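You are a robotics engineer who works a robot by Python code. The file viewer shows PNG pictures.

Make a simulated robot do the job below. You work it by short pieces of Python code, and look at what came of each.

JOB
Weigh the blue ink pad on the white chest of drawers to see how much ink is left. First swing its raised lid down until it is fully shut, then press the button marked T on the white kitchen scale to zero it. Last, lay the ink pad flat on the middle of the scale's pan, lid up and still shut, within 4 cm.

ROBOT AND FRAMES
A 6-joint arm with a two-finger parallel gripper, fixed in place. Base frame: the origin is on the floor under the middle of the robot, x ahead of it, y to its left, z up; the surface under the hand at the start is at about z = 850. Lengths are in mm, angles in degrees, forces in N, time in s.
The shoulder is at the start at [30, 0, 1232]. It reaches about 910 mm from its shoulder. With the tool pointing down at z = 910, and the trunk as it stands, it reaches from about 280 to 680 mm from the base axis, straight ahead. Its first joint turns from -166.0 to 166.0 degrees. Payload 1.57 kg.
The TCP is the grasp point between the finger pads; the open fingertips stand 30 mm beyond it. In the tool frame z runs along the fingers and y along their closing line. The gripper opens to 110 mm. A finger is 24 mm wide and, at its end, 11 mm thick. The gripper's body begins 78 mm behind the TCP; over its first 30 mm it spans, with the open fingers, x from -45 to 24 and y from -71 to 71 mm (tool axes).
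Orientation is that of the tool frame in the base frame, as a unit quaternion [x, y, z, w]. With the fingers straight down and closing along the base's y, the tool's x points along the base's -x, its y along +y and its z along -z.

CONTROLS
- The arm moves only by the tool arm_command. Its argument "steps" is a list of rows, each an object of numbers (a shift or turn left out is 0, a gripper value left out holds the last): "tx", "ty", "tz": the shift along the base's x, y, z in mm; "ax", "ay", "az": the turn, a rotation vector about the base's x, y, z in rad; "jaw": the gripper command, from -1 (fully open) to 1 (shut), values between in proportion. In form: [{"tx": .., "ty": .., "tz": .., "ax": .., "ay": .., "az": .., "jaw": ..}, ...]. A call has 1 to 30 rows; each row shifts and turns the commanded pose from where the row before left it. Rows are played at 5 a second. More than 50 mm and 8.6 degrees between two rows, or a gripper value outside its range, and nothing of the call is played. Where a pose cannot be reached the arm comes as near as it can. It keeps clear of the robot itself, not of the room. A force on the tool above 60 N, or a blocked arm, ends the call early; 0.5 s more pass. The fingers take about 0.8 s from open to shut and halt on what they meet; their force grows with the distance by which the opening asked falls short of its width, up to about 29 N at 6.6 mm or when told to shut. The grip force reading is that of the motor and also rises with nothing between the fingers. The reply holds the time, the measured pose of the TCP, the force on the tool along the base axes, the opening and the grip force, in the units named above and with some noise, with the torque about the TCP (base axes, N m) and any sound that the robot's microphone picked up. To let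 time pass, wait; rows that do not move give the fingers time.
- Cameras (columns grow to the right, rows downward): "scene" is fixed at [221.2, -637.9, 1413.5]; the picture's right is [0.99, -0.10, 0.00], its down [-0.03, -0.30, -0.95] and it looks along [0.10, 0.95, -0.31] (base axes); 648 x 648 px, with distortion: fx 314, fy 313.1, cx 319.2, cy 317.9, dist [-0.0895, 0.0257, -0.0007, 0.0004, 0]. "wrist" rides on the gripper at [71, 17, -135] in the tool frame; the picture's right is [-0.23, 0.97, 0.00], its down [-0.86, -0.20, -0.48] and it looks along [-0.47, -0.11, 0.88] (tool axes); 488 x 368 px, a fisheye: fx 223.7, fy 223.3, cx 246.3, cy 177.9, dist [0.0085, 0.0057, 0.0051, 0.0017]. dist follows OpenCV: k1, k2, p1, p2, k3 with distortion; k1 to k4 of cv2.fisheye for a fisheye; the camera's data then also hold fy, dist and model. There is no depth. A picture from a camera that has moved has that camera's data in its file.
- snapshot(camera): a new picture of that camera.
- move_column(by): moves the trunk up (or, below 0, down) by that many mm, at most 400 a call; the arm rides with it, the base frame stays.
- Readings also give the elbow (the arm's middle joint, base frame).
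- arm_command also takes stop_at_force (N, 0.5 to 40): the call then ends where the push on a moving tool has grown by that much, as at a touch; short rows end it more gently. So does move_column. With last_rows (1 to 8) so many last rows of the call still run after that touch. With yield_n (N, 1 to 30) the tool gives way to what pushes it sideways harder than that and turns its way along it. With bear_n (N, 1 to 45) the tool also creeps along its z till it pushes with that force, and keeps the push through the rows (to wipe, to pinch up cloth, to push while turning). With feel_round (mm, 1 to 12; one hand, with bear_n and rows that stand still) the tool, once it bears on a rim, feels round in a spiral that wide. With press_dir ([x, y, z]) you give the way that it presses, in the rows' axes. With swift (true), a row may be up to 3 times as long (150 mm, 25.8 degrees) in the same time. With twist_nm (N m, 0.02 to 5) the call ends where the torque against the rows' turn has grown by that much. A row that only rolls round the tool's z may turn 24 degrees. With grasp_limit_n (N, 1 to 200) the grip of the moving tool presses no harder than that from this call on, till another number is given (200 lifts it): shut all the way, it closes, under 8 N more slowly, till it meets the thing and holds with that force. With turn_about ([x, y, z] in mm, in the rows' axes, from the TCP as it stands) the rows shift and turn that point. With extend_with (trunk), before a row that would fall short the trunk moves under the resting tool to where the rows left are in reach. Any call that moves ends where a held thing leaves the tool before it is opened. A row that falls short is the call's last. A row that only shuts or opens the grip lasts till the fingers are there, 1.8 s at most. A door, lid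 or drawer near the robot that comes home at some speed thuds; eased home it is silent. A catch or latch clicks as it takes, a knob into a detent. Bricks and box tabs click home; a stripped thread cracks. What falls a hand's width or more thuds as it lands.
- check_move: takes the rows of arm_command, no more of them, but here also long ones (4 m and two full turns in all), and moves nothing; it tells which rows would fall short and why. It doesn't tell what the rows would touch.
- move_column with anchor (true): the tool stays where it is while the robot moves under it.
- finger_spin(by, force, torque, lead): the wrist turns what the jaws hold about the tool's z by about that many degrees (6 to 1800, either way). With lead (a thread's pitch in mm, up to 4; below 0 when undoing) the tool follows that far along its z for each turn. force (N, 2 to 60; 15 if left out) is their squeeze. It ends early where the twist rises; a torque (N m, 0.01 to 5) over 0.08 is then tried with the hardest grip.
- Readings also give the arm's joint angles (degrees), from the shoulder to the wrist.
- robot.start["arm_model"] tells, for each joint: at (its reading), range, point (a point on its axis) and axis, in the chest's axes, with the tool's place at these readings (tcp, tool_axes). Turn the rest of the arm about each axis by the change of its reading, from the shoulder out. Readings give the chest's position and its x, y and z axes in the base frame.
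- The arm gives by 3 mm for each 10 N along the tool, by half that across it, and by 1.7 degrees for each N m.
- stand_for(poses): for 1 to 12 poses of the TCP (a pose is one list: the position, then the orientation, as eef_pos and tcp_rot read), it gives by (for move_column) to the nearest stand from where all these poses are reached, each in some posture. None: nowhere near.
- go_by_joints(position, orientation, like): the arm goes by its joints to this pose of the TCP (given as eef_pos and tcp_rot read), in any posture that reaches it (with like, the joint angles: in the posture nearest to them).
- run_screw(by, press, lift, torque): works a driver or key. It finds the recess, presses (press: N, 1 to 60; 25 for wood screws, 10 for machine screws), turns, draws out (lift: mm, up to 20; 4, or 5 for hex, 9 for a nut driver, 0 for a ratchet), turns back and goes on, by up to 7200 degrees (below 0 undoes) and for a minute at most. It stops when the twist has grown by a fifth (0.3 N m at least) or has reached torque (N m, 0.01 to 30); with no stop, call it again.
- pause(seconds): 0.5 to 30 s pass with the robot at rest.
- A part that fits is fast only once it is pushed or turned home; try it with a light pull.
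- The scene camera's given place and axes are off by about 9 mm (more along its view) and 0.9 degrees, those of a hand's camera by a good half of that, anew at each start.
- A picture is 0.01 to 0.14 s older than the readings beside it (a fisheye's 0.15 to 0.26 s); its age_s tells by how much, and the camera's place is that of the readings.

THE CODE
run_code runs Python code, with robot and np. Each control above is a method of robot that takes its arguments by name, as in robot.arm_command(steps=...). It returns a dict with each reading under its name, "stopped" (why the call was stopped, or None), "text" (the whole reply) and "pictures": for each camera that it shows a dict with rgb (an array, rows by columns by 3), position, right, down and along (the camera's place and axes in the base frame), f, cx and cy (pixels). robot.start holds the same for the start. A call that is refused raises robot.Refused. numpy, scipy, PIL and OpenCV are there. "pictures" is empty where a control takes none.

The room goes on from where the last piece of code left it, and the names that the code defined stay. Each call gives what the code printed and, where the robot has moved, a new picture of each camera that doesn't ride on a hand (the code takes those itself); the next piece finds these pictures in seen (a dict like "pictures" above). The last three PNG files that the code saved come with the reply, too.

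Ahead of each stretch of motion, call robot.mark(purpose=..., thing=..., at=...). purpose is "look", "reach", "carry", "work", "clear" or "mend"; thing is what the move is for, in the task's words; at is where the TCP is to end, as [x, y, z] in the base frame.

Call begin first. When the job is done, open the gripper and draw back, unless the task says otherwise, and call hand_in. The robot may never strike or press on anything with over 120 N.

Request:
begin()

```text
The code runs in /workdir/runs/start0.
t: 0.0
eef_pos: [476.8, -131.1, 1157.9]
tcp_rot: [0.0, 1.0, 0.0, 0.0]
ft_force: [0.0, 0.5, 0.5]
wrist_torque: [0.0, 0.01, -0.01]
gripper_width: 110.0
grasp_force: 0.0
joint angles: [16.3, 24.2, 0.0, 96.3, -19.3, 69.9, -35.6]
elbow: [196.8, -50.2, 1529.2]
trunk travel left (down, up): [-225.0, 365.0]
chest position: [0.3, 0.4, 1232.6]
chest axes: [[1.0, 0.0, 0.0], [0.0, 1.0, 0.0], [0.0, 0.0, 1.0]]
at 0 s; pictures: scene
```

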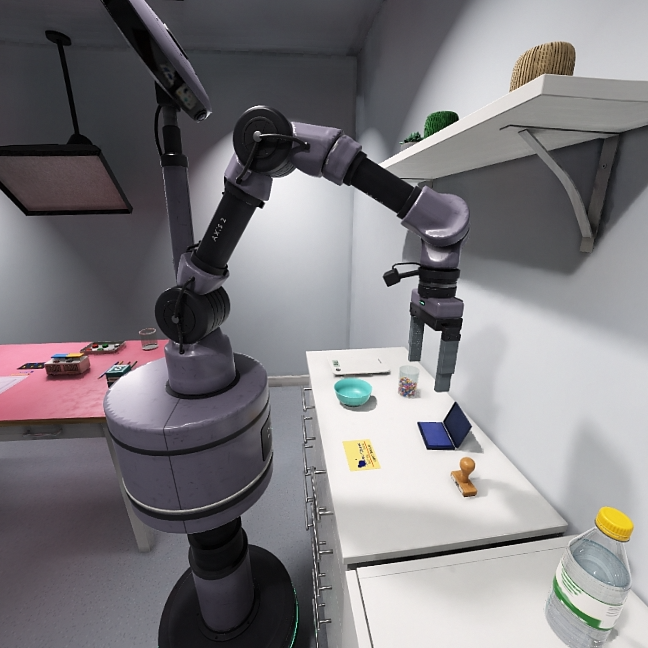

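```python
from PIL import Image
import cv2
print(robot.start.keys())
print(robot.start['arm_model'])
s=robot.snapshot(camera='scene'); w=robot.snapshot(camera='wrist')
print(w['text'])
S=s['pictures']['scene']; W=w['pictures']['wrist']
for P in (S,W): print({k:v for k,v in P.items() if k!='rgb'})
Image.fromarray(S['rgb']).crop((290,320,530,530)).resize((1200,1050),Image.LANCZOS).save('s.png')
Image.fromarray(W['rgb']).resize((1464,1104),Image.LANCZOS).save('w.png')
```

```text
dict_keys(['stopped', 'text', 't', 'eef_pos', 'tcp_rot', 'ft_force', 'wrist_torque', 'gripper_width', 'grasp_force', 'joint angles', 'elbow', 'trunk travel left (down, up)', 'chest position', 'chest axes', 'pictures', 'arm_model'])
{'at': [16.31, 24.21, 0.0, 96.34, -19.26, 69.87, -35.56], 'range': [[-164.0, 164.0], [-84.0, 118.0], [0.0, 0.0], [2.0, 147.0], [-164.0, 164.0], [-164.0, 164.0], [-172.0, 172.0]], 'point': [[30.0, 0.0, -161.9], [30.0, 0.0, 0.0], [70.5, -11.9, 93.9], [197.0, -48.9, 298.1], [298.6, -78.6, 278.0], [476.7, -130.7, 168.5], [476.7, -130.7, 98.5]], 'axis': [[0.0, 0.0, -1.0], [0.2808, 0.9598, 0.0], [0.0, 0.0, 0.0], [0.2808, 0.9598, 0.0], [0.8266, -0.2419, -0.5082], [0.5037, 0.7044, -0.5002], [0.0, 0.0, -1.0]], 'slides': [False, False, False, False, False, False, False], 'tcp': [476.7, -130.7, -74.5], 'tool_axes': [[-1.0, 0.0001, 0.0], [0.0001, 1.0, 0.0], [0.0, 0.0, -1.0]]}
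taken
{'position': array([ 221.2, -637.9, 1413.5]), 'right': array([ 0.995 , -0.1004,  0.    ]), 'down': array([-0.0307, -0.3048, -0.9519]), 'along': array([ 0.0955,  0.9471, -0.3063]), 'f': 314.0, 'cx': 319.2, 'cy': 317.9, 'fy': 313.1, 'dist': array([-0.0895,  0.0257, -0.0007,  0.0004,  0.    ]), 'model': 'radial', 'age_s': 0.066}
{'position': array([ 403.6, -115.1, 1292.5]), 'right': array([2.267e-01, 9.739e-01, 4.000e-04]), 'down': array([ 0.8555, -0.1993,  0.4779]), 'along': array([ 0.4655, -0.1081, -0.8785]), 'f': 223.7, 'cx': 246.3, 'cy': 177.9, 'fy': 223.3, 'dist': array([0.0085, 0.0057, 0.0051, 0.0017]), 'model': 'fisheye', 'age_s': 0.169}
at 0 s; pictures: s.png, w.png
```

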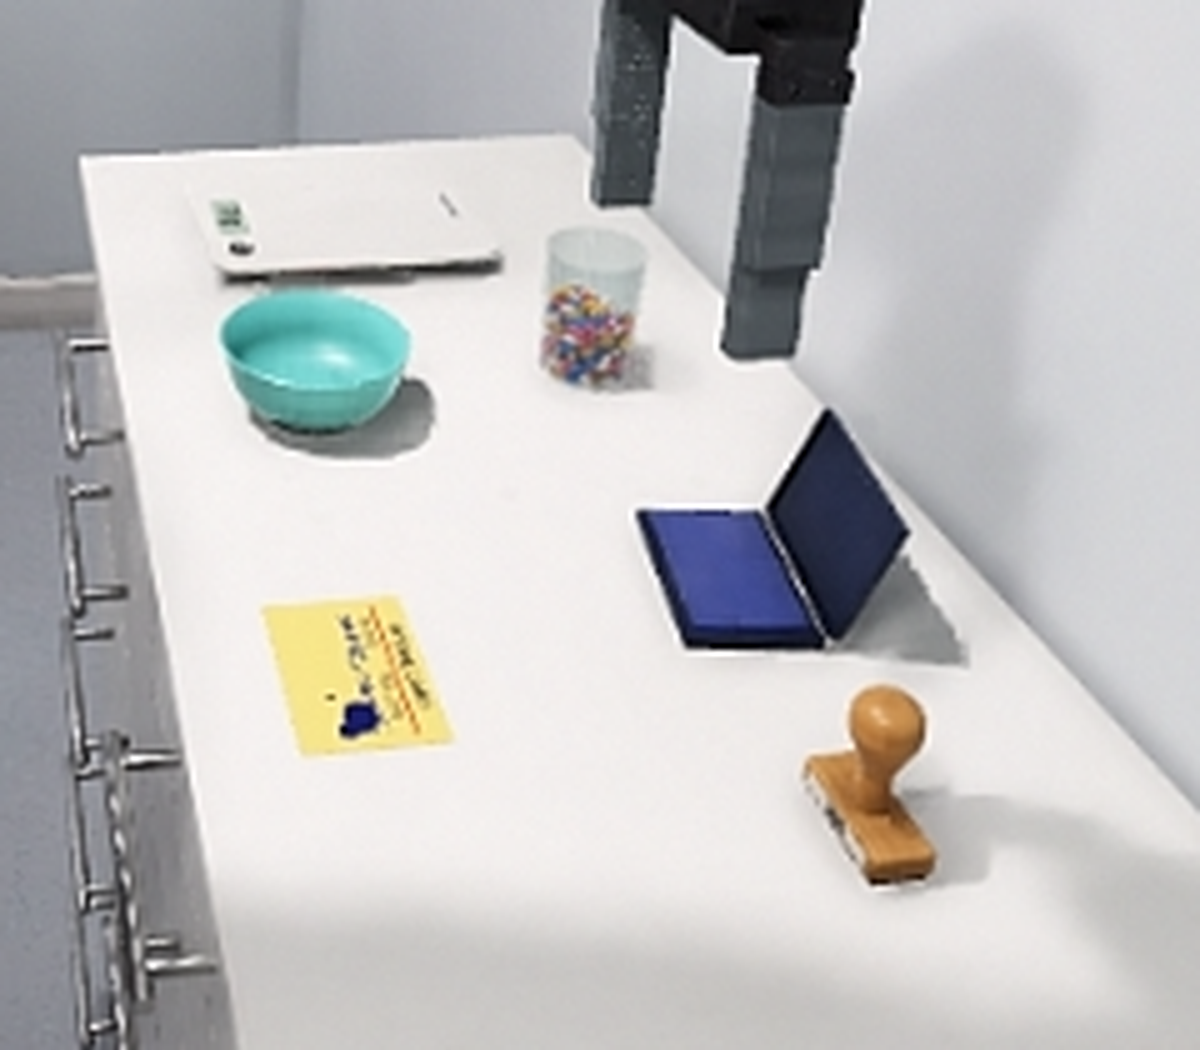

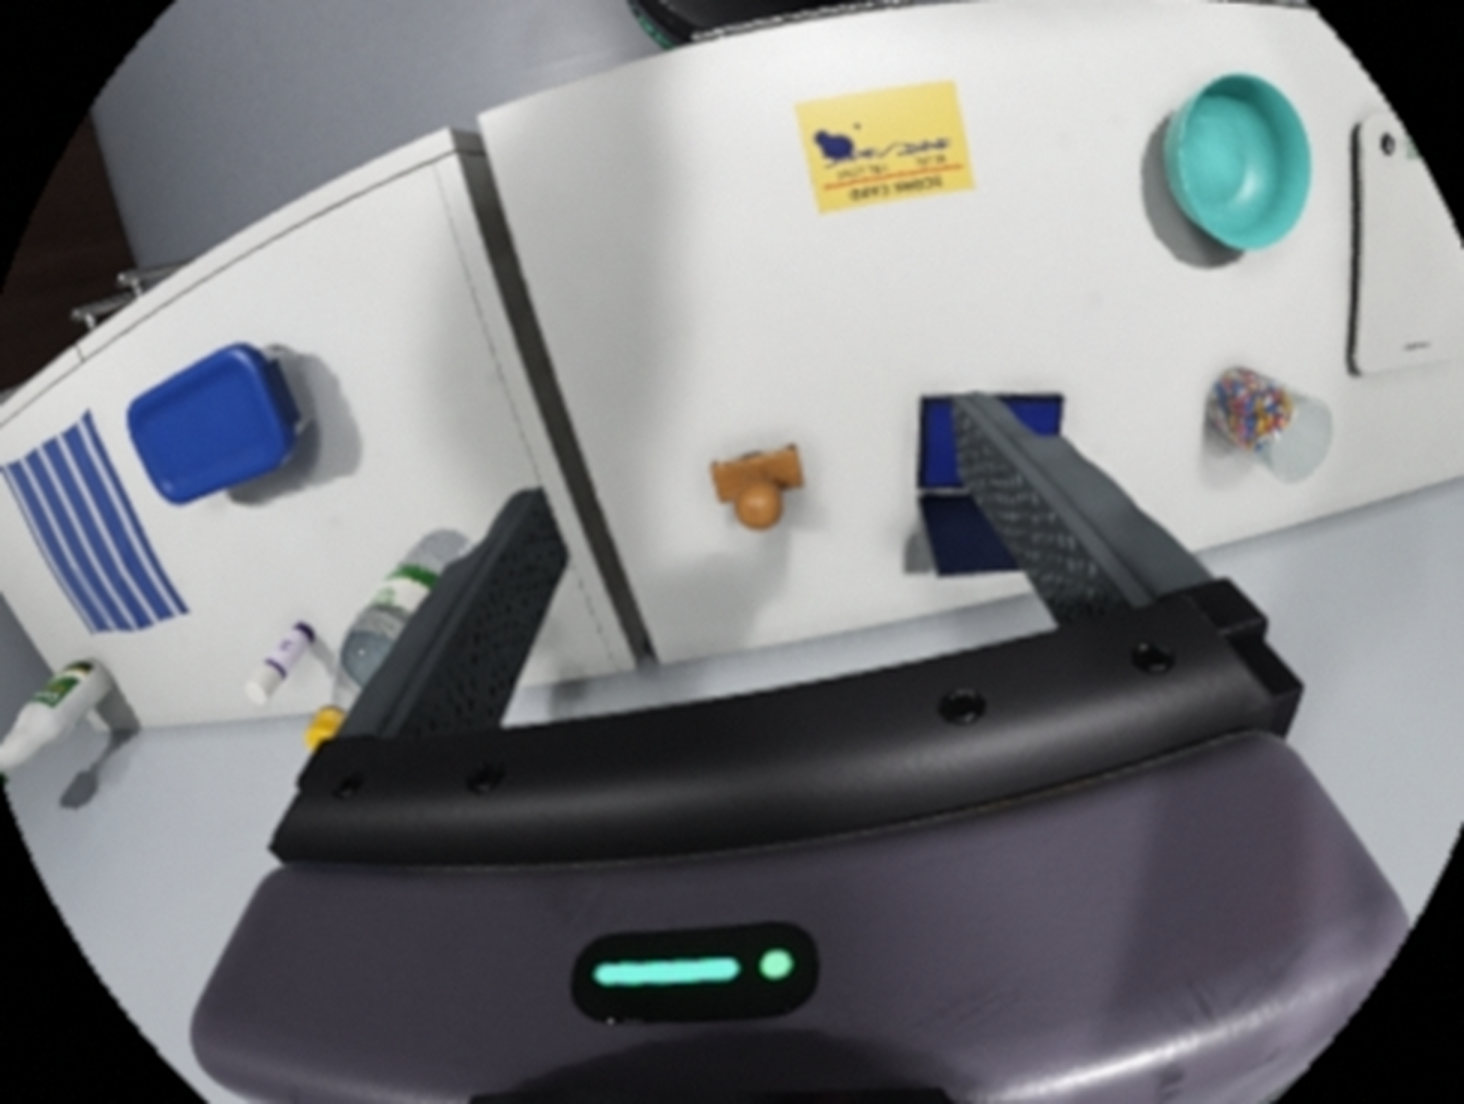

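```python
from scipy.spatial.transform import Rotation as Rot
np.set_printoptions(precision=1,suppress=True)
def K(P): return np.array([[P['f'],0,P['cx']],[0,P['fy'],P['cy']],[0,0,1.]])
def RR(P): return np.array([P['right'],P['down'],P['along']]).T
def ray(P,uv):
    p=np.array([[uv]],float)
    if P['model']=='fisheye': n=cv2.fisheye.undistortPoints(p,K(P),np.array(P['dist'],float))[0,0]
    else: n=cv2.undistortPoints(p,K(P),np.array(P['dist'],float))[0,0]
    d=RR(P)@np.array([n[0],n[1],1]); return np.array(P['position'],float),d/np.linalg.norm(d)
def atz(P,uv,z):
    o,d=ray(P,uv); return o+d*(z-o[2])/d[2]
def proj(P,X):
    X=np.atleast_2d(np.array(X,float)); c=np.linalg.solve(RR(P),(X-P['position']).T).T
    if P['model']=='fisheye': return cv2.fisheye.projectPoints(c[None].copy(),np.zeros(3),np.zeros(3),K(P),np.array(P['dist'],float))[0][0]
    return cv2.projectPoints(c.copy(),np.zeros(3),np.zeros(3),K(P),np.array(P['dist'],float))[0][:,0]
def tri(*obs):
    A=np.zeros((3,3));b=np.zeros(3);rs=[ray(P,uv) for P,uv in obs]
    for o,d in rs:
        M=np.eye(3)-np.outer(d,d);A+=M;b+=M@o
    X=np.linalg.solve(A,b)
    return X,np.array([np.linalg.norm(np.cross(X-o,d)) for o,d in rs])
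def crop(P,box,k,name):
    im=Image.fromarray(P['rgb']).crop(box); im.resize((im.width*k,im.height*k),Image.BICUBIC).save(name)
sc=lambda u,v:(290+(u+.5)/5-.5,320+(v+.5)/5-.5)
wc=lambda u,v:((u+.5)/3-.5,(v+.5)/3-.5)
pairs={'card nl':((302,757),(795,103)),'card fl':((262,606),(955,81)),'card fr':((398,595),(975,189)),'card nr':((455,742),(819,214)),
'pad front near top':((685,630),(921,396)),'pad front far top':((636,510),(1063,394)),'lid near top':((909,533),(938,576)),'hinge near':((830,640),(921,490)),
'button':((241,248),(1388,144)),'knob':((887,722),(758,505))}
for n,(a,b) in pairs.items():
    print(n,*tri((S,sc(*a)),(W,wc(*b))),atz(S,sc(*a),850),atz(W,wc(*b),850))
crop(S,(405,390,485,460),14,'s.png'); crop(W,(290,120,370,200),12,'w.png'); crop(S,(320,345,400,385),16,'s2.png')
```

```text
card nl [350.  -67.4 845.5] [2. 2.] [350.7 -72.9 850. ] [348.7 -67.1 850. ]
card fl [349.7  38.3 847.4] [0.8 0.8] [349.8  34.7 850. ] [349.3  37.8 850. ]
card fr [423.7  38.1 848. ] [1. 1.] [423.9  35.3 850. ] [422.7  37.8 850. ]
card nr [424.6 -68.  846.6] [1.5 1.5] [424.8 -71.9 850. ] [423.  -67.9 850. ]
pad front near top [556.7 -24.3 862.3] [1.8 1.8] [566.3 -10.6 850. ] [559.2 -21.3 850. ]
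pad front far top [576.4  85.6 854.6] [1. 1.] [580.4  91.6 850. ] [577.2  87.9 850. ]
lid near top [662.5 -38.4 921.6] [1.2 1.2] [728.6  49.5 850. ] [710.8 -23.5 850. ]
hinge near [633.9 -30.8 851.7] [2.7 2.7] [638.4 -28.3 850. ] [631.7 -30.  850. ]
button [399.3 427.3 860.9] [0.9 0.9] [403.3 447.2 850. ] [398.5 441.9 850. ]
knob [ 590.1 -146.6  910.2] [2.1 2.1] [637.1 -87.3 850. ] [ 616.9 -151.   850. ]
at 0 s; pictures: s.png, w.png, s2.png
```

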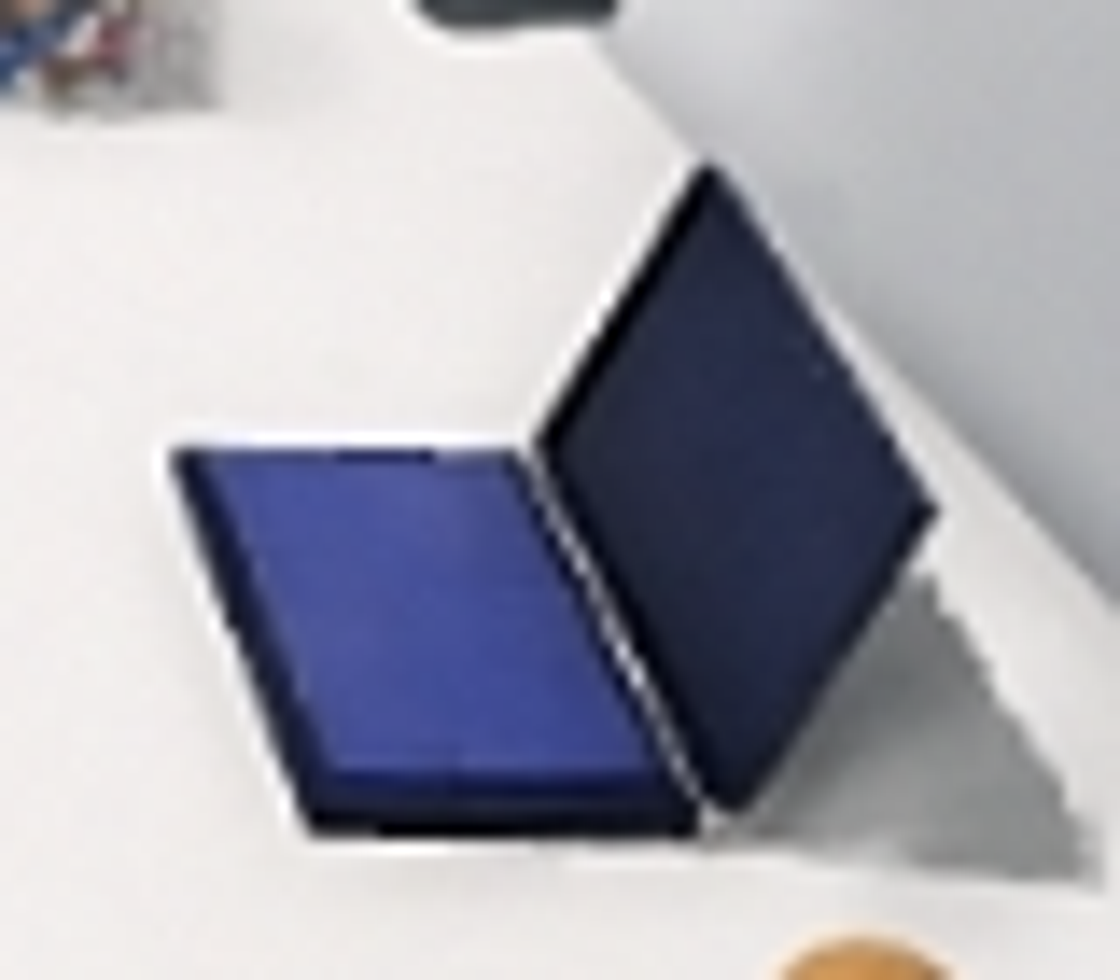

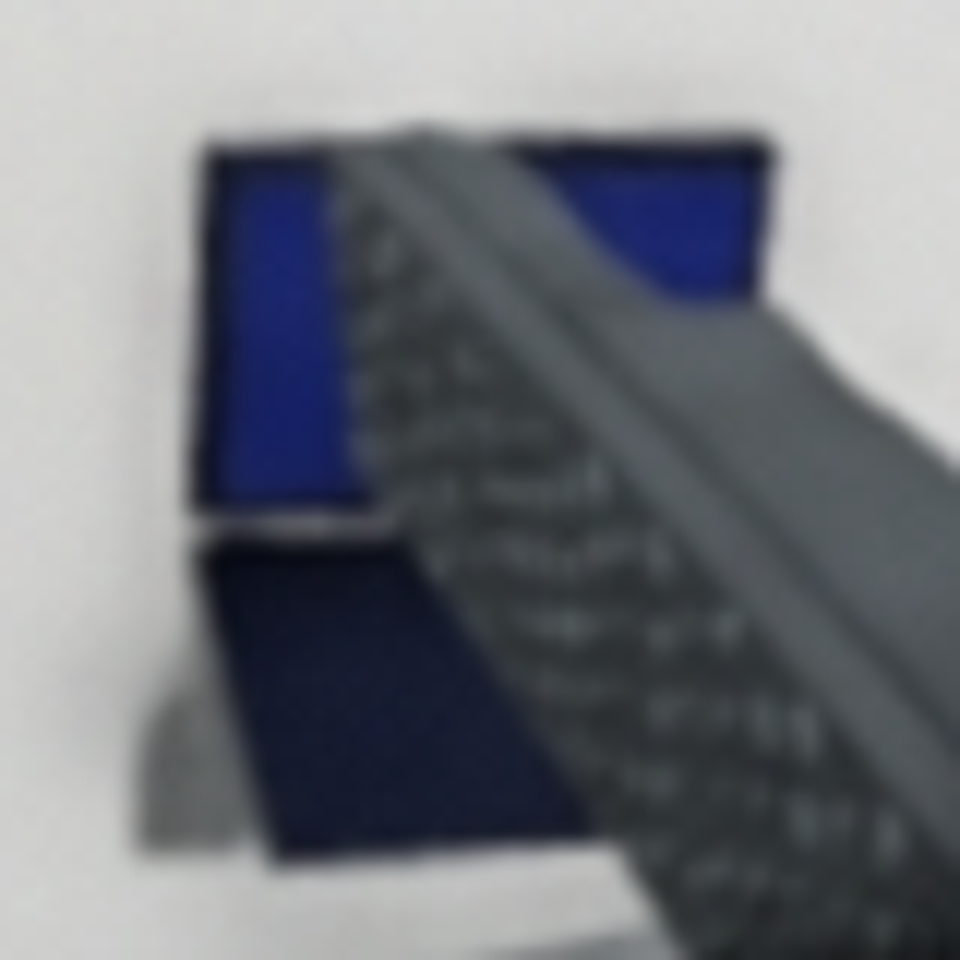

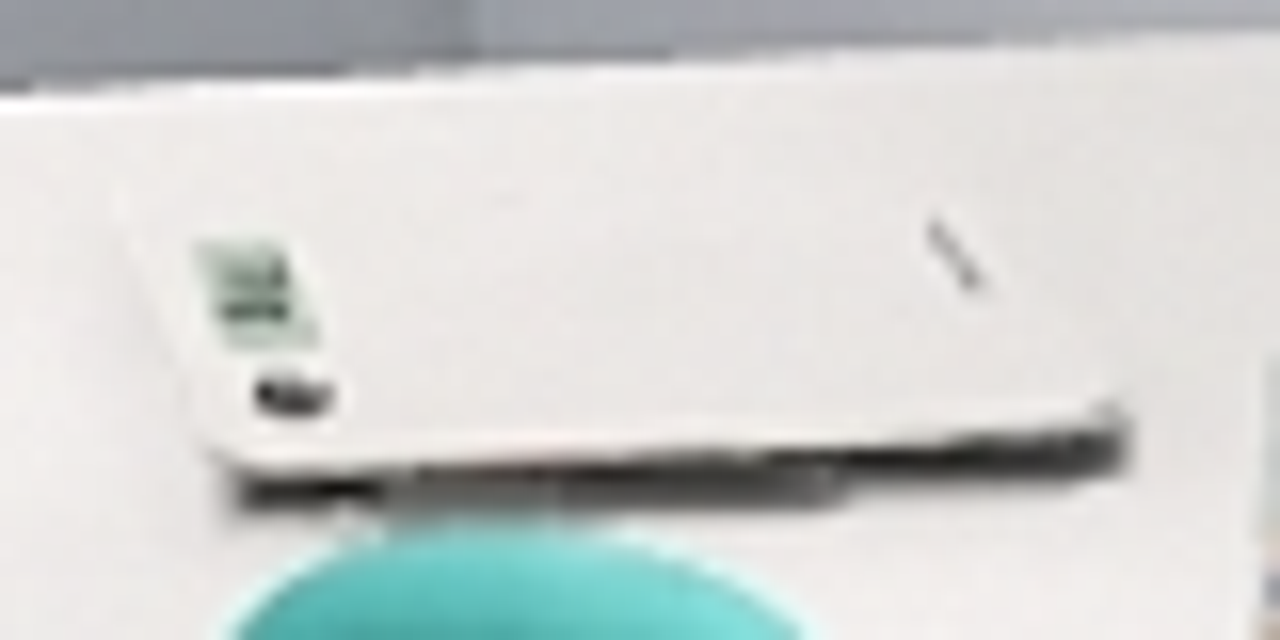

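```python
cc=lambda x0,y0,k:(lambda u,v:(x0+(u+.5)/k-.5,y0+(v+.5)/k-.5))
a=cc(405,390,14); b=cc(290,120,12)
for n,uv,z in [('ff top',(168,448),857),('fn bot',(308,838),847),('bn bot',(700,838),847),('bf top',(520,450),857),('lid f top',(708,155),922),('lid n top',(938,510),921),('lid n bot',(738,820),855)]:
    print(n,atz(S,a(*uv),z))
for n,uv,z in [('fn top',(203,143),857),('ff top',(778,135),857),('bn top',(190,515),857),('lid n top',(272,868),922),('lid top2',(610,842),922)]:
    print(n,atz(W,b(*uv),z))
print('back edge',atz(S,(568,528),847),atz(S,(405,347),847),atz(W,wc(657,660),847),atz(W,wc(1400,495),847))
print('front edge',atz(S,(343,558),847),atz(S,(306,351),847))
a2=cc(320,345,16)
for n,uv in [('near l',(215,465)),('near r',(1130,415)),('far l',(110,190)),('disp',(255,295)),('logo',(955,255)),('btn',(292,395))]: print(n,atz(S,a2(*uv),863))
print('cup',atz(S,sc(587,365),847),'bowl',atz(S,sc(318,405),847), tri((S,sc(597,245)),(W,wc(1290,435))),tri((S,sc(315,335)),(W,wc(1238,162))))
print('shelf', [ray(S,uv) for uv in [(543,75),(380,160)]])
Image.fromarray(S['rgb']).resize((1296,1296),Image.LANCZOS).save('s.png')
```

```text
ff top [575.3  82.9 857. ]
fn bot [562. -21. 847.]
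bn bot [634.5 -31.1 847. ]
bf top [647.5  72.7 857. ]
lid f top [681.2  77.4 922. ]
lid n top [665.5 -36.3 921. ]
lid n bot [638.  -36.1 855. ]
fn top [556.2 -23.2 857. ]
ff top [574.2  85.6 857. ]
bn top [626.2 -34.1 857. ]
lid n top [661.3 -38.7 922. ]
lid top2 [671.1  22.3 922. ]
back edge [ 746.1 -273.3  847. ] [746.1 638.3 847. ] [ 742.8 -266.8  847. ] [752.  524.5 847. ]
front edge [ 300.2 -272.3  847. ] [291.3 641.1 847. ]
near l [375.9 389.  863. ]
near r [594.3 390.1 863. ]
far l [370.1 541.2 863. ]
disp [398.3 476.3 863. ]
logo [577.5 480.  863. ]
btn [399. 422. 863.]
cup [611.7 254.8 847. ] bowl [419.4 227.5 847. ] (array([592.1, 218.4, 957.7]), array([1.6, 1.6])) (array([413.1, 210.7, 908.6]), array([1.5, 1.5]))
shelf [(array([ 221.2, -637.9, 1413.5]), array([0.6, 0.7, 0.3])), (array([ 221.2, -637.9, 1413.5]), array([0.3, 0.9, 0.2]))]
at 0 s; pictures: s.png
```

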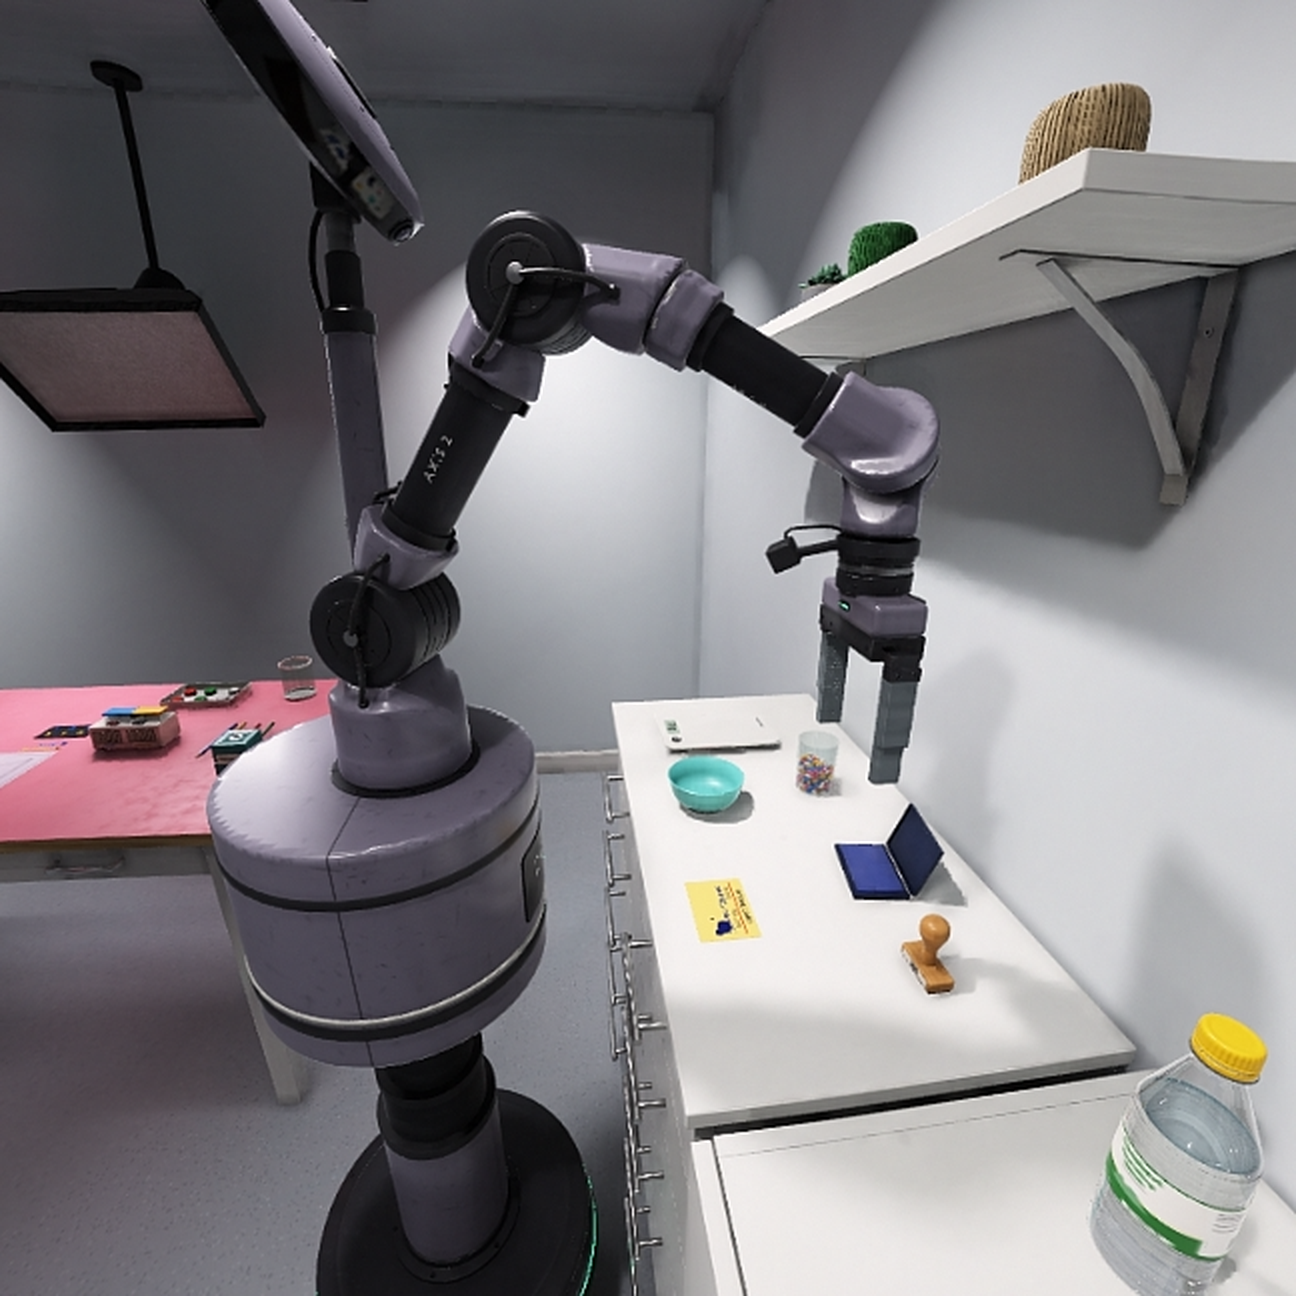

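```python
R0=Rot.from_quat([0,1,0,0])
def ori(yaw): return Rot.from_euler('z',yaw,degrees=True)*R0
last=robot.start
def cur(): return np.array(last['eef_pos'],float),Rot.from_quat(last['tcp_rot'])
def rows_from(poses,p0=None,r0=None):
    if p0 is None: p0,r0=cur()
    out=[]
    for p,r,j in poses:
        d=np.array(p)-p0; w=(r*r0.inv()).as_rotvec()
        row=dict(tx=float(d[0]),ty=float(d[1]),tz=float(d[2]),ax=float(w[0]),ay=float(w[1]),az=float(w[2]))
        if j is not None: row['jaw']=float(j)
        out.append(row); p0=np.array(p,float); r0=r
    return out
def ease(n,ramp=3):
    v=np.array([min(1,(i+.7)/ramp,(n-i-.3)/ramp) for i in range(n)]); return np.cumsum(v)/v.sum()
def bez(ctrl,r1,n,jaw=None,p0=None,r0=None):
    from math import comb
    if p0 is None: p0,r0=cur()
    C=np.array([p0]+[np.array(c,float) for c in ctrl]); m=len(C)-1
    t=np.linspace(0,1,400); B=sum(comb(m,i)*((1-t)**(m-i)*t**i)[:,None]*C[i] for i in range(m+1))
    L=np.r_[0,np.cumsum(np.linalg.norm(np.diff(B,axis=0),axis=1))]; L/=L[-1]
    w=(r1*r0.inv()).as_rotvec()
    return [(np.array([np.interp(s,L,B[:,k]) for k in range(3)]),Rot.from_rotvec(w*s)*r0,jaw) for s in ease(n)]
def go(poses,**kw):
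    global last
    last=robot.arm_command(steps=rows_from(poses),**kw); print(last['text']); return last
def snap(c='wrist'): return robot.snapshot(camera=c)['pictures'][c]
yaw=-9.2; nv=np.array([np.cos(np.radians(yaw)),np.sin(np.radians(yaw)),0]); uv_=np.array([-nv[1],nv[0],0]); Z=np.array([0,0,1.])
H=np.array([637.5,19.5,858])
pre=H+nv*(52-55); pre[2]=985
path=bez([[560,-40,1120],pre+Z*60,pre],ori(90+yaw),13,-1)
print(pre)
print(robot.check_move(steps=rows_from(path+[(pre-Z*52,ori(90+yaw),None),(H-nv*110+Z*36,ori(90+yaw),None),([399,427,1000],ori(90),None),([399,427,890],ori(90),None),([600,25,1000],ori(90+yaw),None),([600,25,880],ori(90+yaw),None),([500,475,1000],ori(90),None),([500,475,895],ori(90),None)]))['text'])
```

```text
[634.5  20.  985. ]
would fall short: row 20, 21 (row 20: the arm is stretched; short by 5.0 mm and 0.0 degrees; no clear posture reaches the last pose from here; it does with the tool turned by [11.0, -11.0, 0.0] degrees about the base axes; with extend_with the robot looks for a place from which the rows are in reach)
at 0 s; pictures: scene
```

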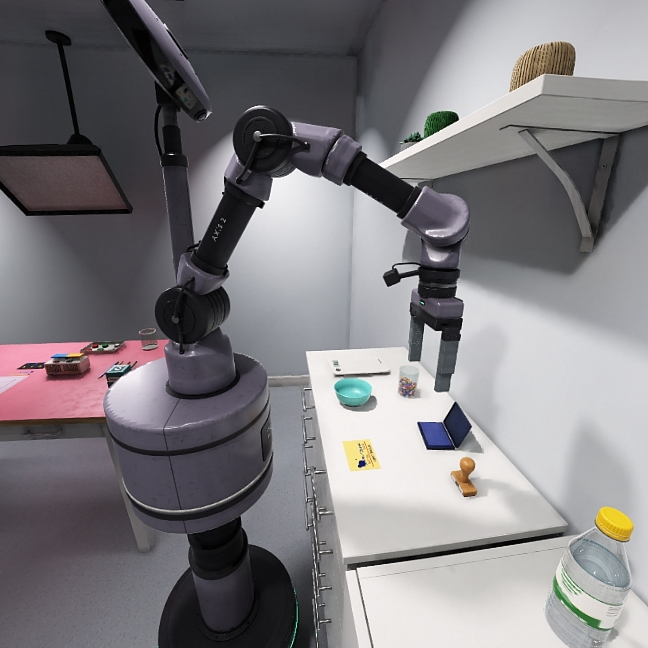

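```python
robot.mark(purpose='reach',thing="ink pad's raised lid",at=[float(v) for v in pre-Z*52])
go(path)
W1=snap(); S1=snap('scene')
crop(W1,(0,0,488,368),3,'w.png'); crop(S1,(380,340,520,480),8,'s.png')
```

```text
t: 3.1
eef_pos: [634.3, 21.7, 982.9]
tcp_rot: [-0.647, 0.762, 0.0, 0.0]
ft_force: [-0.5, -0.3, 0.1]
wrist_torque: [0.03, -0.01, 0.02]
gripper_width: 110.0
grasp_force: 0.1
joint angles: [-2.0, 61.1, 0.0, 61.4, -18.5, 67.5, -97.2]
elbow: [348.0, 11.7, 1366.1]
joints allow a turn about the tool's z of: [270.0, -70.0]
trunk travel left (down, up): [-225.0, 365.0]
chest position: [0.2, 0.3, 1232.6]
chest axes: [[1.0, 0.0, 0.0001], [0.0, 1.0, 0.0001], [-0.0001, -0.0001, 1.0]]
at 3 s; pictures: scene, w.png, s.png
```

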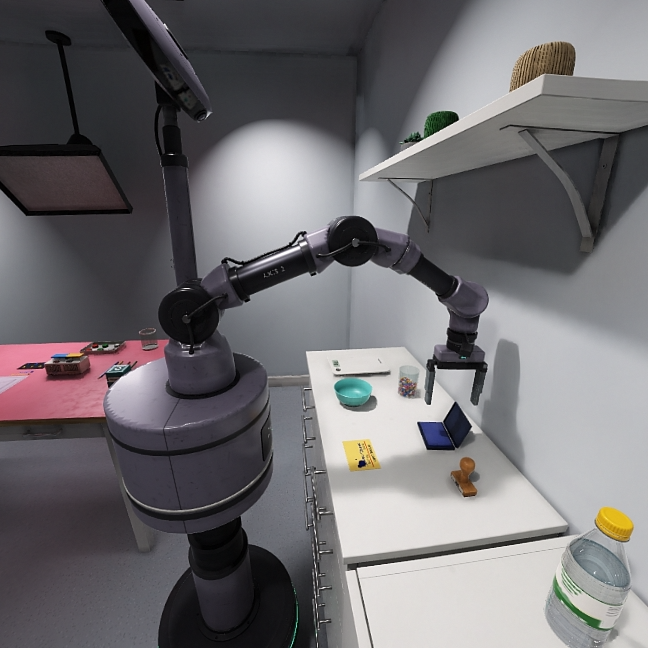

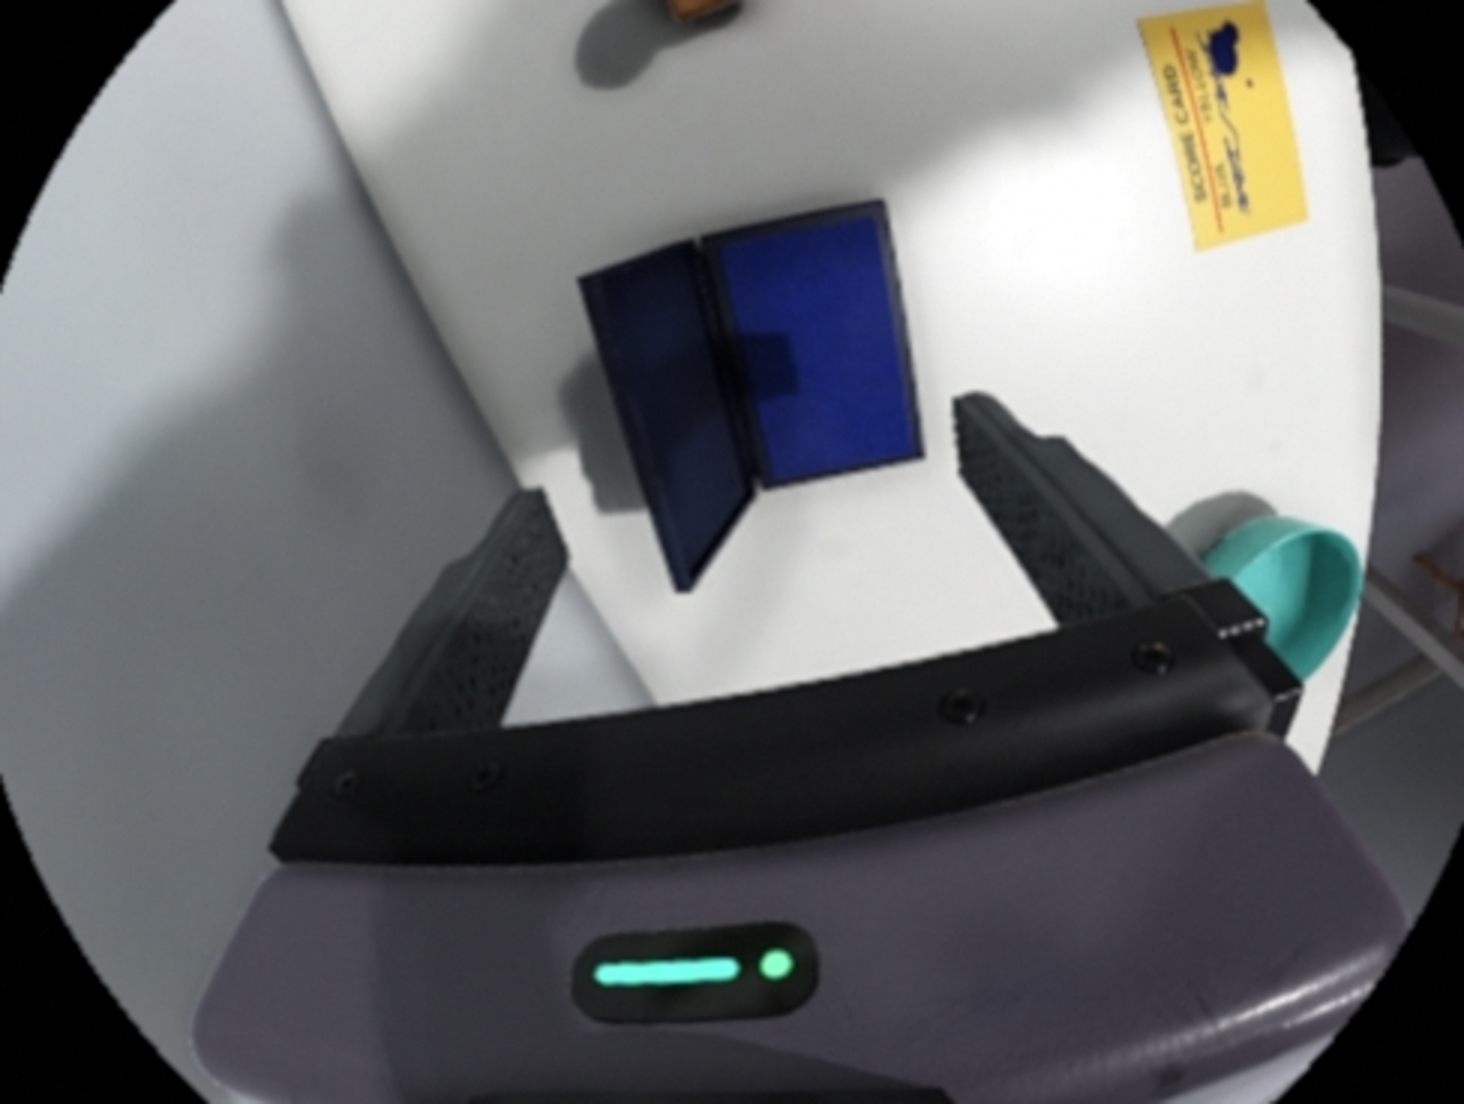

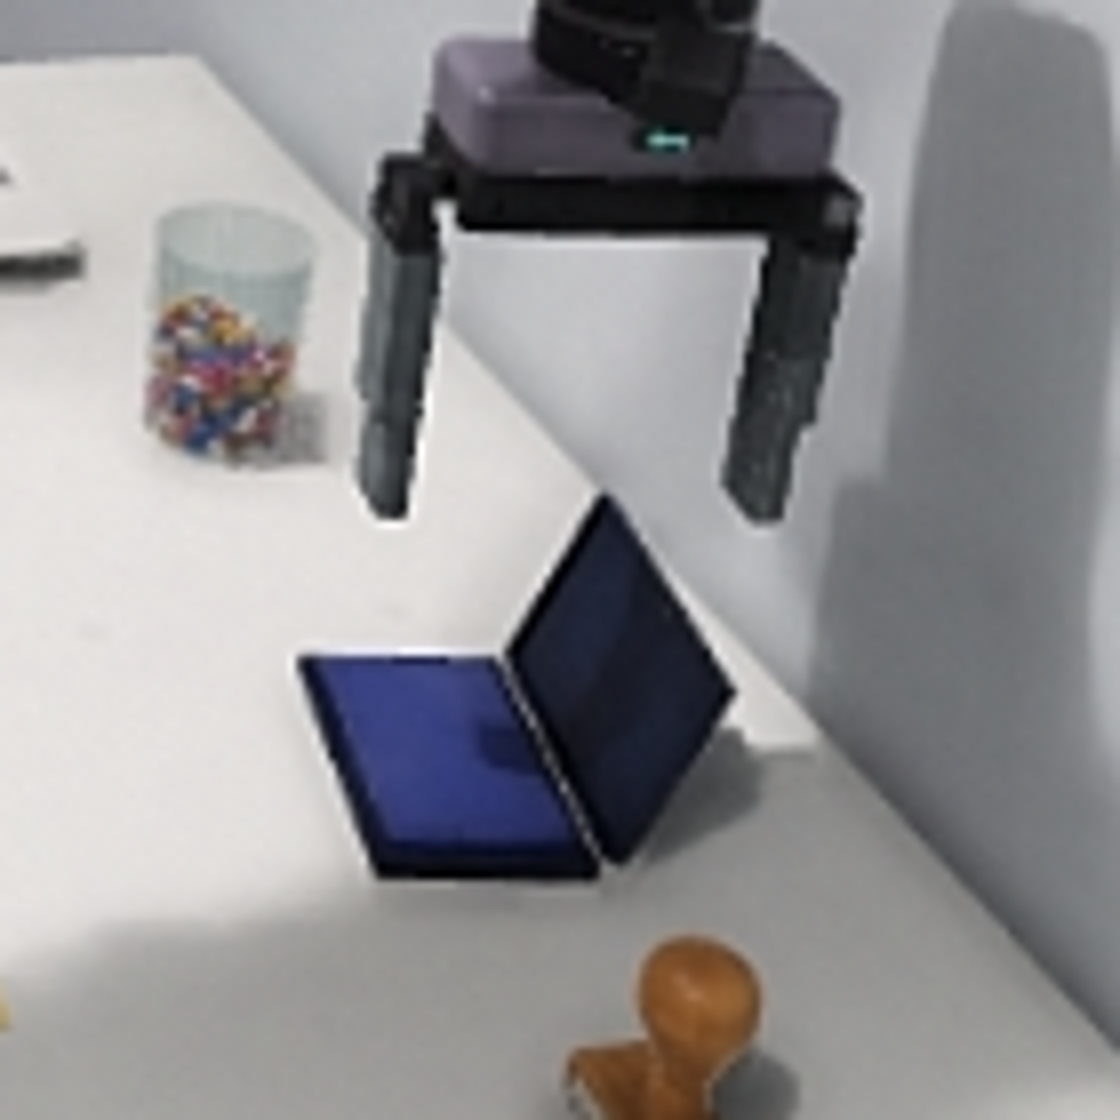

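```python
print('card', tri((W,wc(795,103)),(W1,wc(1266,0))) ,tri((W,wc(955,81)),(W1,wc(1309,219))),tri((W,wc(975,189)),(W1,wc(1199,253))),tri((W,wc(819,214)),(W1,wc(1137,19))))
print('fn',tri((W,b(203,143)),(W1,wc(885,199))),'ff',tri((W,b(778,135)),(W1,wc(925,457))),tri((S,a(168,448)),(W1,wc(925,457))))
print('bn',tri((W,b(190,515)),(W1,wc(701,236))),'bf',tri((S,a(520,450)),(W1,wc(763,491))))
print('lid n',tri((W,b(272,868)),(W1,wc(579,278))),tri((S,a(938,510)),(W1,wc(579,278))),'lid f',tri((S,a(712,158)),(W1,wc(678,593))))
for uv in [(885,199),(925,457),(701,236),(763,491)]: print(atz(W1,wc(*uv),858))
for uv in [(579,278),(678,593),(691,592)]: print(atz(W1,wc(*uv),921))
p,r=cur()
tips=np.array([p+r.apply([x,y,30]) for y in (-55,55) for x in (12,-12)])
print(tips); print((proj(W1,tips)+.5)*3-.5); print((proj(S1,tips)-[380,340]+.5)*8-.5)
crop(W1,(170,50,340,210),7,'w.png')
```

```text
card (array([350.5, -70.6, 859.5]), array([2.5, 2.5])) (array([350.7,  31.5, 859.6]), array([2.8, 2.8])) (array([422.4,  32.2, 859.4]), array([2.2, 2.2])) (array([423.3, -70.7, 857.7]), array([2.1, 2.1]))
fn (array([554.5, -26.7, 863. ]), array([2.2, 2.2])) ff (array([572. ,  80.5, 860.8]), array([3.1, 3.1])) (array([572.2,  76.6, 861.9]), array([0., 0.]))
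bn (array([622.5, -37.9, 865.7]), array([2.3, 2.3])) bf (array([641.5,  64.2, 864.2]), array([0.8, 0.8]))
lid n (array([651.7, -43.5, 937.2]), array([1.9, 1.9])) (array([656.2, -46. , 929.2]), array([1.8, 1.8])) lid f (array([669.6,  57.1, 935. ]), array([0.3, 0.3]))
[554.1 -28.5 858. ]
[571.7  78.4 858. ]
[623.9 -39.9 858. ]
[641.7  67.5 858. ]
[656.7 -45.1 921. ]
[674.8  65.  921. ]
[670.4  66.3 921. ]
[[686.6   0.9 952.9]
 [690.5  24.6 952.9]
 [578.1  18.8 952.9]
 [582.   42.5 952.9]]
[[534.4 490.5]
 [563.1 562.9]
 [931.9 404.5]
 [941.1 485.8]]
[[750.3 533.1]
 [722.2 492.5]
 [412.1 527.8]
 [392.8 487.2]]
at 3 s; pictures: w.png
```

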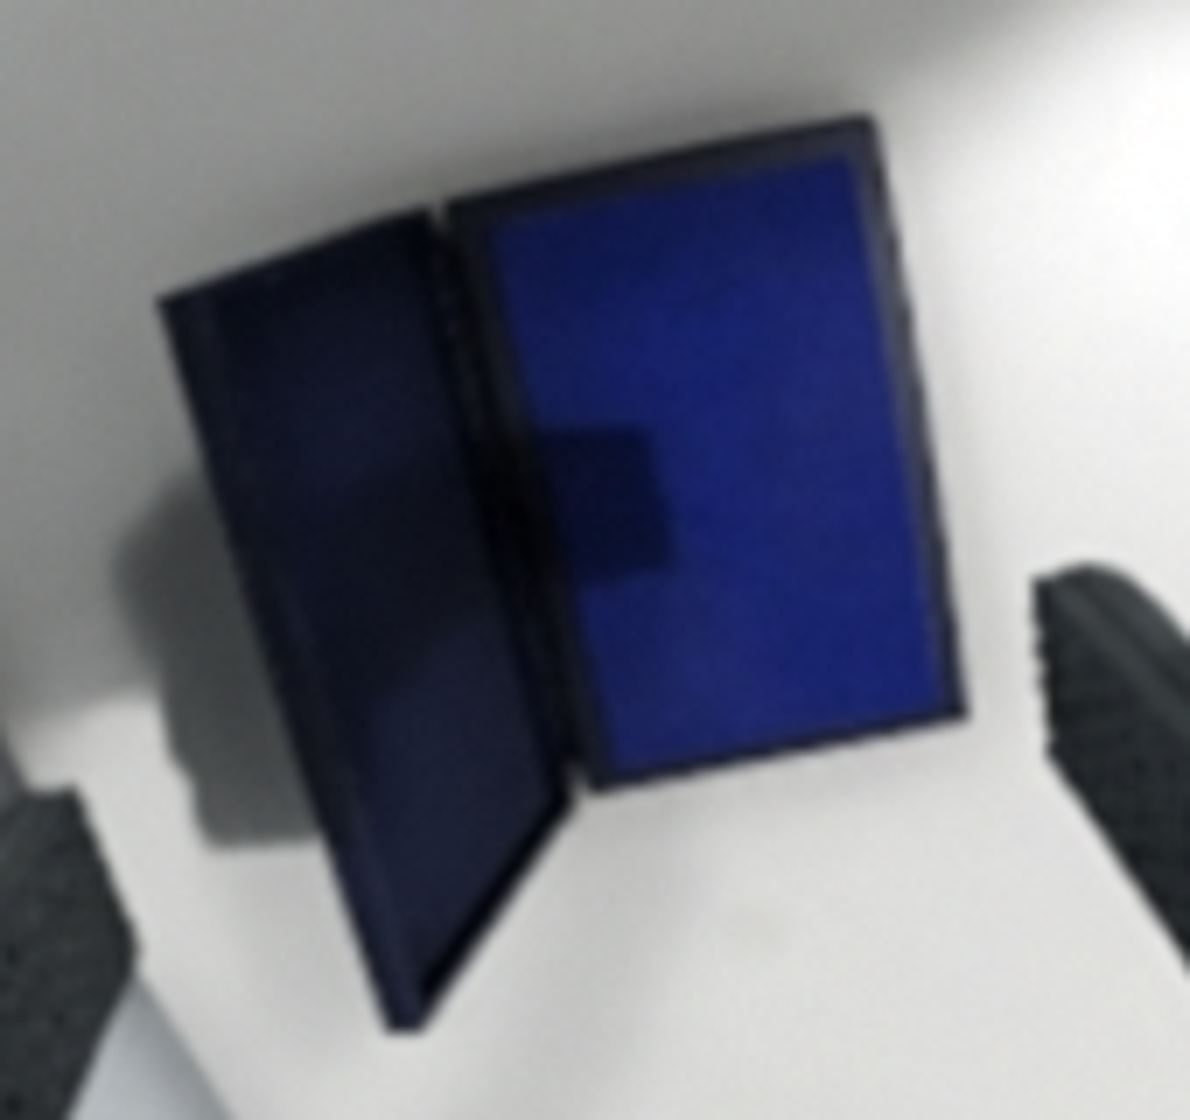

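```python
from scipy.optimize import least_squares
def corr(P,x):
    Q=dict(P); e=x[6:12] if P['model']=='fisheye' else x[0:6]
    Rm=RR(P); Q['position']=np.array(P['position'])+Rm@e[:3]
    Rn=Rm@Rot.from_rotvec(np.radians(e[3:])).as_matrix()
    Q['right'],Q['down'],Q['along']=Rn.T; return Q
c1=cc(170,50,7); s1=cc(380,340,8)
pose0=(np.array(robot.start['eef_pos']),Rot.from_quat(robot.start['tcp_rot'])); pose1=cur()
pts={'c_nl':[(S,sc(302,757)),(W,wc(795,103))],'c_fl':[(S,sc(262,606)),(W,wc(955,81)),(W1,wc(1309,219))],'c_fr':[(S,sc(398,595)),(W,wc(975,189)),(W1,wc(1199,253))],'c_nr':[(S,sc(455,742)),(W,wc(819,214)),(W1,wc(1137,19))],
'fnb':[(S,a(308,838)),(W,b(203,143)),(W1,c1(873,112))],
'fft':[(S,a(168,448)),(W1,c1(970,717)),(W,b(778,145))],
'bnb':[(S,a(700,838)),(W1,c1(443,200))],
'bft':[(S,a(520,450)),(W1,c1(590,798))],
'ln':[(S,a(938,510)),(W,b(272,868)),(W1,c1(157,299))],
'lf':[(S,a(706,155)),(W1,c1(420,1035))],
'btn':[(S,a2(292,395)),(W,wc(1388,144))],'knob':[(S,sc(887,722)),(W,wc(758,505))],
'tfl':[(S,(343,558)),(W,wc(478,116))]}
fing=[(W1,c1(77,790),pose1,(12,-1)),(W1,c1(141,950),pose1,(-12,-1)),(W1,c1(1032,580),pose1,(12,1)),(W1,c1(1047,755),pose1,(-12,1)),
(S1,s1(750,523),pose1,(12,-1)),(S1,s1(722,484),pose1,(-12,-1)),(S1,s1(406,518),pose1,(12,1))]
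def ba():
    names=list(pts); X0=np.array([tri(*pts[n])[0] for n in names])
    def res(x):
        r=list(x[0:3]/[5,5,8])+list(x[3:6]/.55)+list(x[6:9]/[3,3,4])+list(x[9:12]/.33)+[(x[12]-55.5)/1,(x[13]-850)/4]
        X=x[14:].reshape(-1,3)
        for n,Xi in zip(names,X):
            for P,uv in pts[n]: r+=list((proj(corr(P,x),Xi)[0]-uv)/.6)
            if n.startswith('c_') or n=='tfl': r.append((Xi[2]-x[13])/.5)
        for P,uv,(p,R_),(fx,sg) in fing: r+=list((proj(corr(P,x),p+R_.apply([fx,sg*x[12],30]))[0]-uv)/1.2)
        return np.array(r)
    o=least_squares(res,np.r_[np.zeros(12),55,850,X0.ravel()],loss='soft_l1')
    with np.printoptions(precision=2): print(o.x[:14],np.sqrt(np.mean(o.fun**2)),o.fun[-2*len(fing):])
    D=dict(zip(names,o.x[14:].reshape(-1,3)))
    for n in D: print(n,D[n])
    return o.x[:14],D
cal,D=ba()
```

```text
[ -0.8   -0.35   5.16  -0.15   0.29   0.34  -2.46   1.44   1.24  -0.06
  -0.35  -0.19  56.09 850.41] 0.40011053825313847 [-0.12 -1.08  0.17  0.2  -0.42 -0.16  0.09  1.76  0.21 -0.01  0.14 -0.19
  0.05  0.2 ]
c_nl [350.3 -73.3 850.4]
c_fl [350.3  31.2 850.5]
c_fr [423.4  32.  850.5]
c_nr [424.4 -73.3 850.3]
fnb [558.2 -28.4 851.8]
fft [576.1  79.3 856.4]
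bnb [629.5 -39.8 851.7]
bft [646.9  68.9 855.9]
ln [660.6 -44.9 924.2]
lf [672.9  63.  927.9]
btn [400.  408.6 867.5]
knob [ 587.8 -151.4  913.1]
tfl [ 299.4 -271.9  850.3]
at 3 s; pictures: none, as the robot has not moved
```

```python
yaw=-9.3; nv=np.array([np.cos(np.radians(yaw)),np.sin(np.radians(yaw)),0]); uv_=np.array([-nv[1],nv[0],0])
H=np.array([639.5,14.3,858.5]); Rg=ori(90+yaw)
def tcp_for(s,dz): return H+nv*(s-55.5)+Z*(dz+30)
def arc(th,r=57):
    t=np.radians(th)
    if th>90: return tcp_for(-73*np.cos(t)+6*np.sin(t),73*np.sin(t)+6*np.cos(t)-(73-r))
    return tcp_for(-r*np.cos(t)+6*np.sin(t),r*np.sin(t)+6*np.cos(t))
robot.mark(purpose='reach',thing="ink pad's raised lid",at=[float(v) for v in tcp_for(36,50)])
go([(tcp_for(s,dz),Rg,-1) for s,dz in [(48,86),(46,72),(43,59),(40,52),(36,50)]])
if last['stopped'] is None and np.linalg.norm(last['ft_force'])<3:
    robot.mark(purpose='work',thing="ink pad's lid",at=[float(v) for v in arc(0)])
    go([(arc(t),Rg,-1) for t in (110,104,97,90,83,76,69,62,55)])
W2=snap(); S2=snap('scene')
crop(W2,(0,0,488,368),3,'w.png'); crop(S2,(380,340,520,480),8,'s.png')
```

```text
t: 4.6
eef_pos: [621.4, 16.4, 938.6]
tcp_rot: [-0.647, 0.762, 0.0, 0.0]
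ft_force: [0.1, 0.0, 0.1]
wrist_torque: [0.04, 0.01, -0.04]
gripper_width: 110.0
grasp_force: 0.1
joint angles: [-1.6, 63.2, 0.0, 66.1, -15.9, 59.3, -94.9]
elbow: [352.2, 7.5, 1354.7]
joints allow a turn about the tool's z of: [260.0, -70.0]
trunk travel left (down, up): [-225.0, 365.0]
chest position: [0.4, 0.4, 1232.6]
chest axes: [[1.0, 0.0, 0.0], [0.0, 1.0, 0.0], [0.0, 0.0, 1.0]]
t: 6.8
eef_pos: [555.4, 26.4, 939.1]
tcp_rot: [-0.647, 0.763, 0.0, 0.001]
ft_force: [-0.7, -0.1, 0.0]
wrist_torque: [0.03, -0.01, 0.01]
gripper_width: 110.0
grasp_force: 0.0
joint angles: [-3.0, 53.8, 0.0, 87.1, -11.8, 45.5, -89.5]
elbow: [329.7, 14.7, 1401.7]
joints allow a turn about the tool's z of: [260.0, -80.0]
trunk travel left (down, up): [-225.0, 365.0]
chest position: [0.3, 0.4, 1232.6]
chest axes: [[1.0, 0.0, 0.0], [0.0, 1.0, 0.0], [0.0, 0.0, 1.0]]
at 7 s; pictures: scene, w.png, s.png
```

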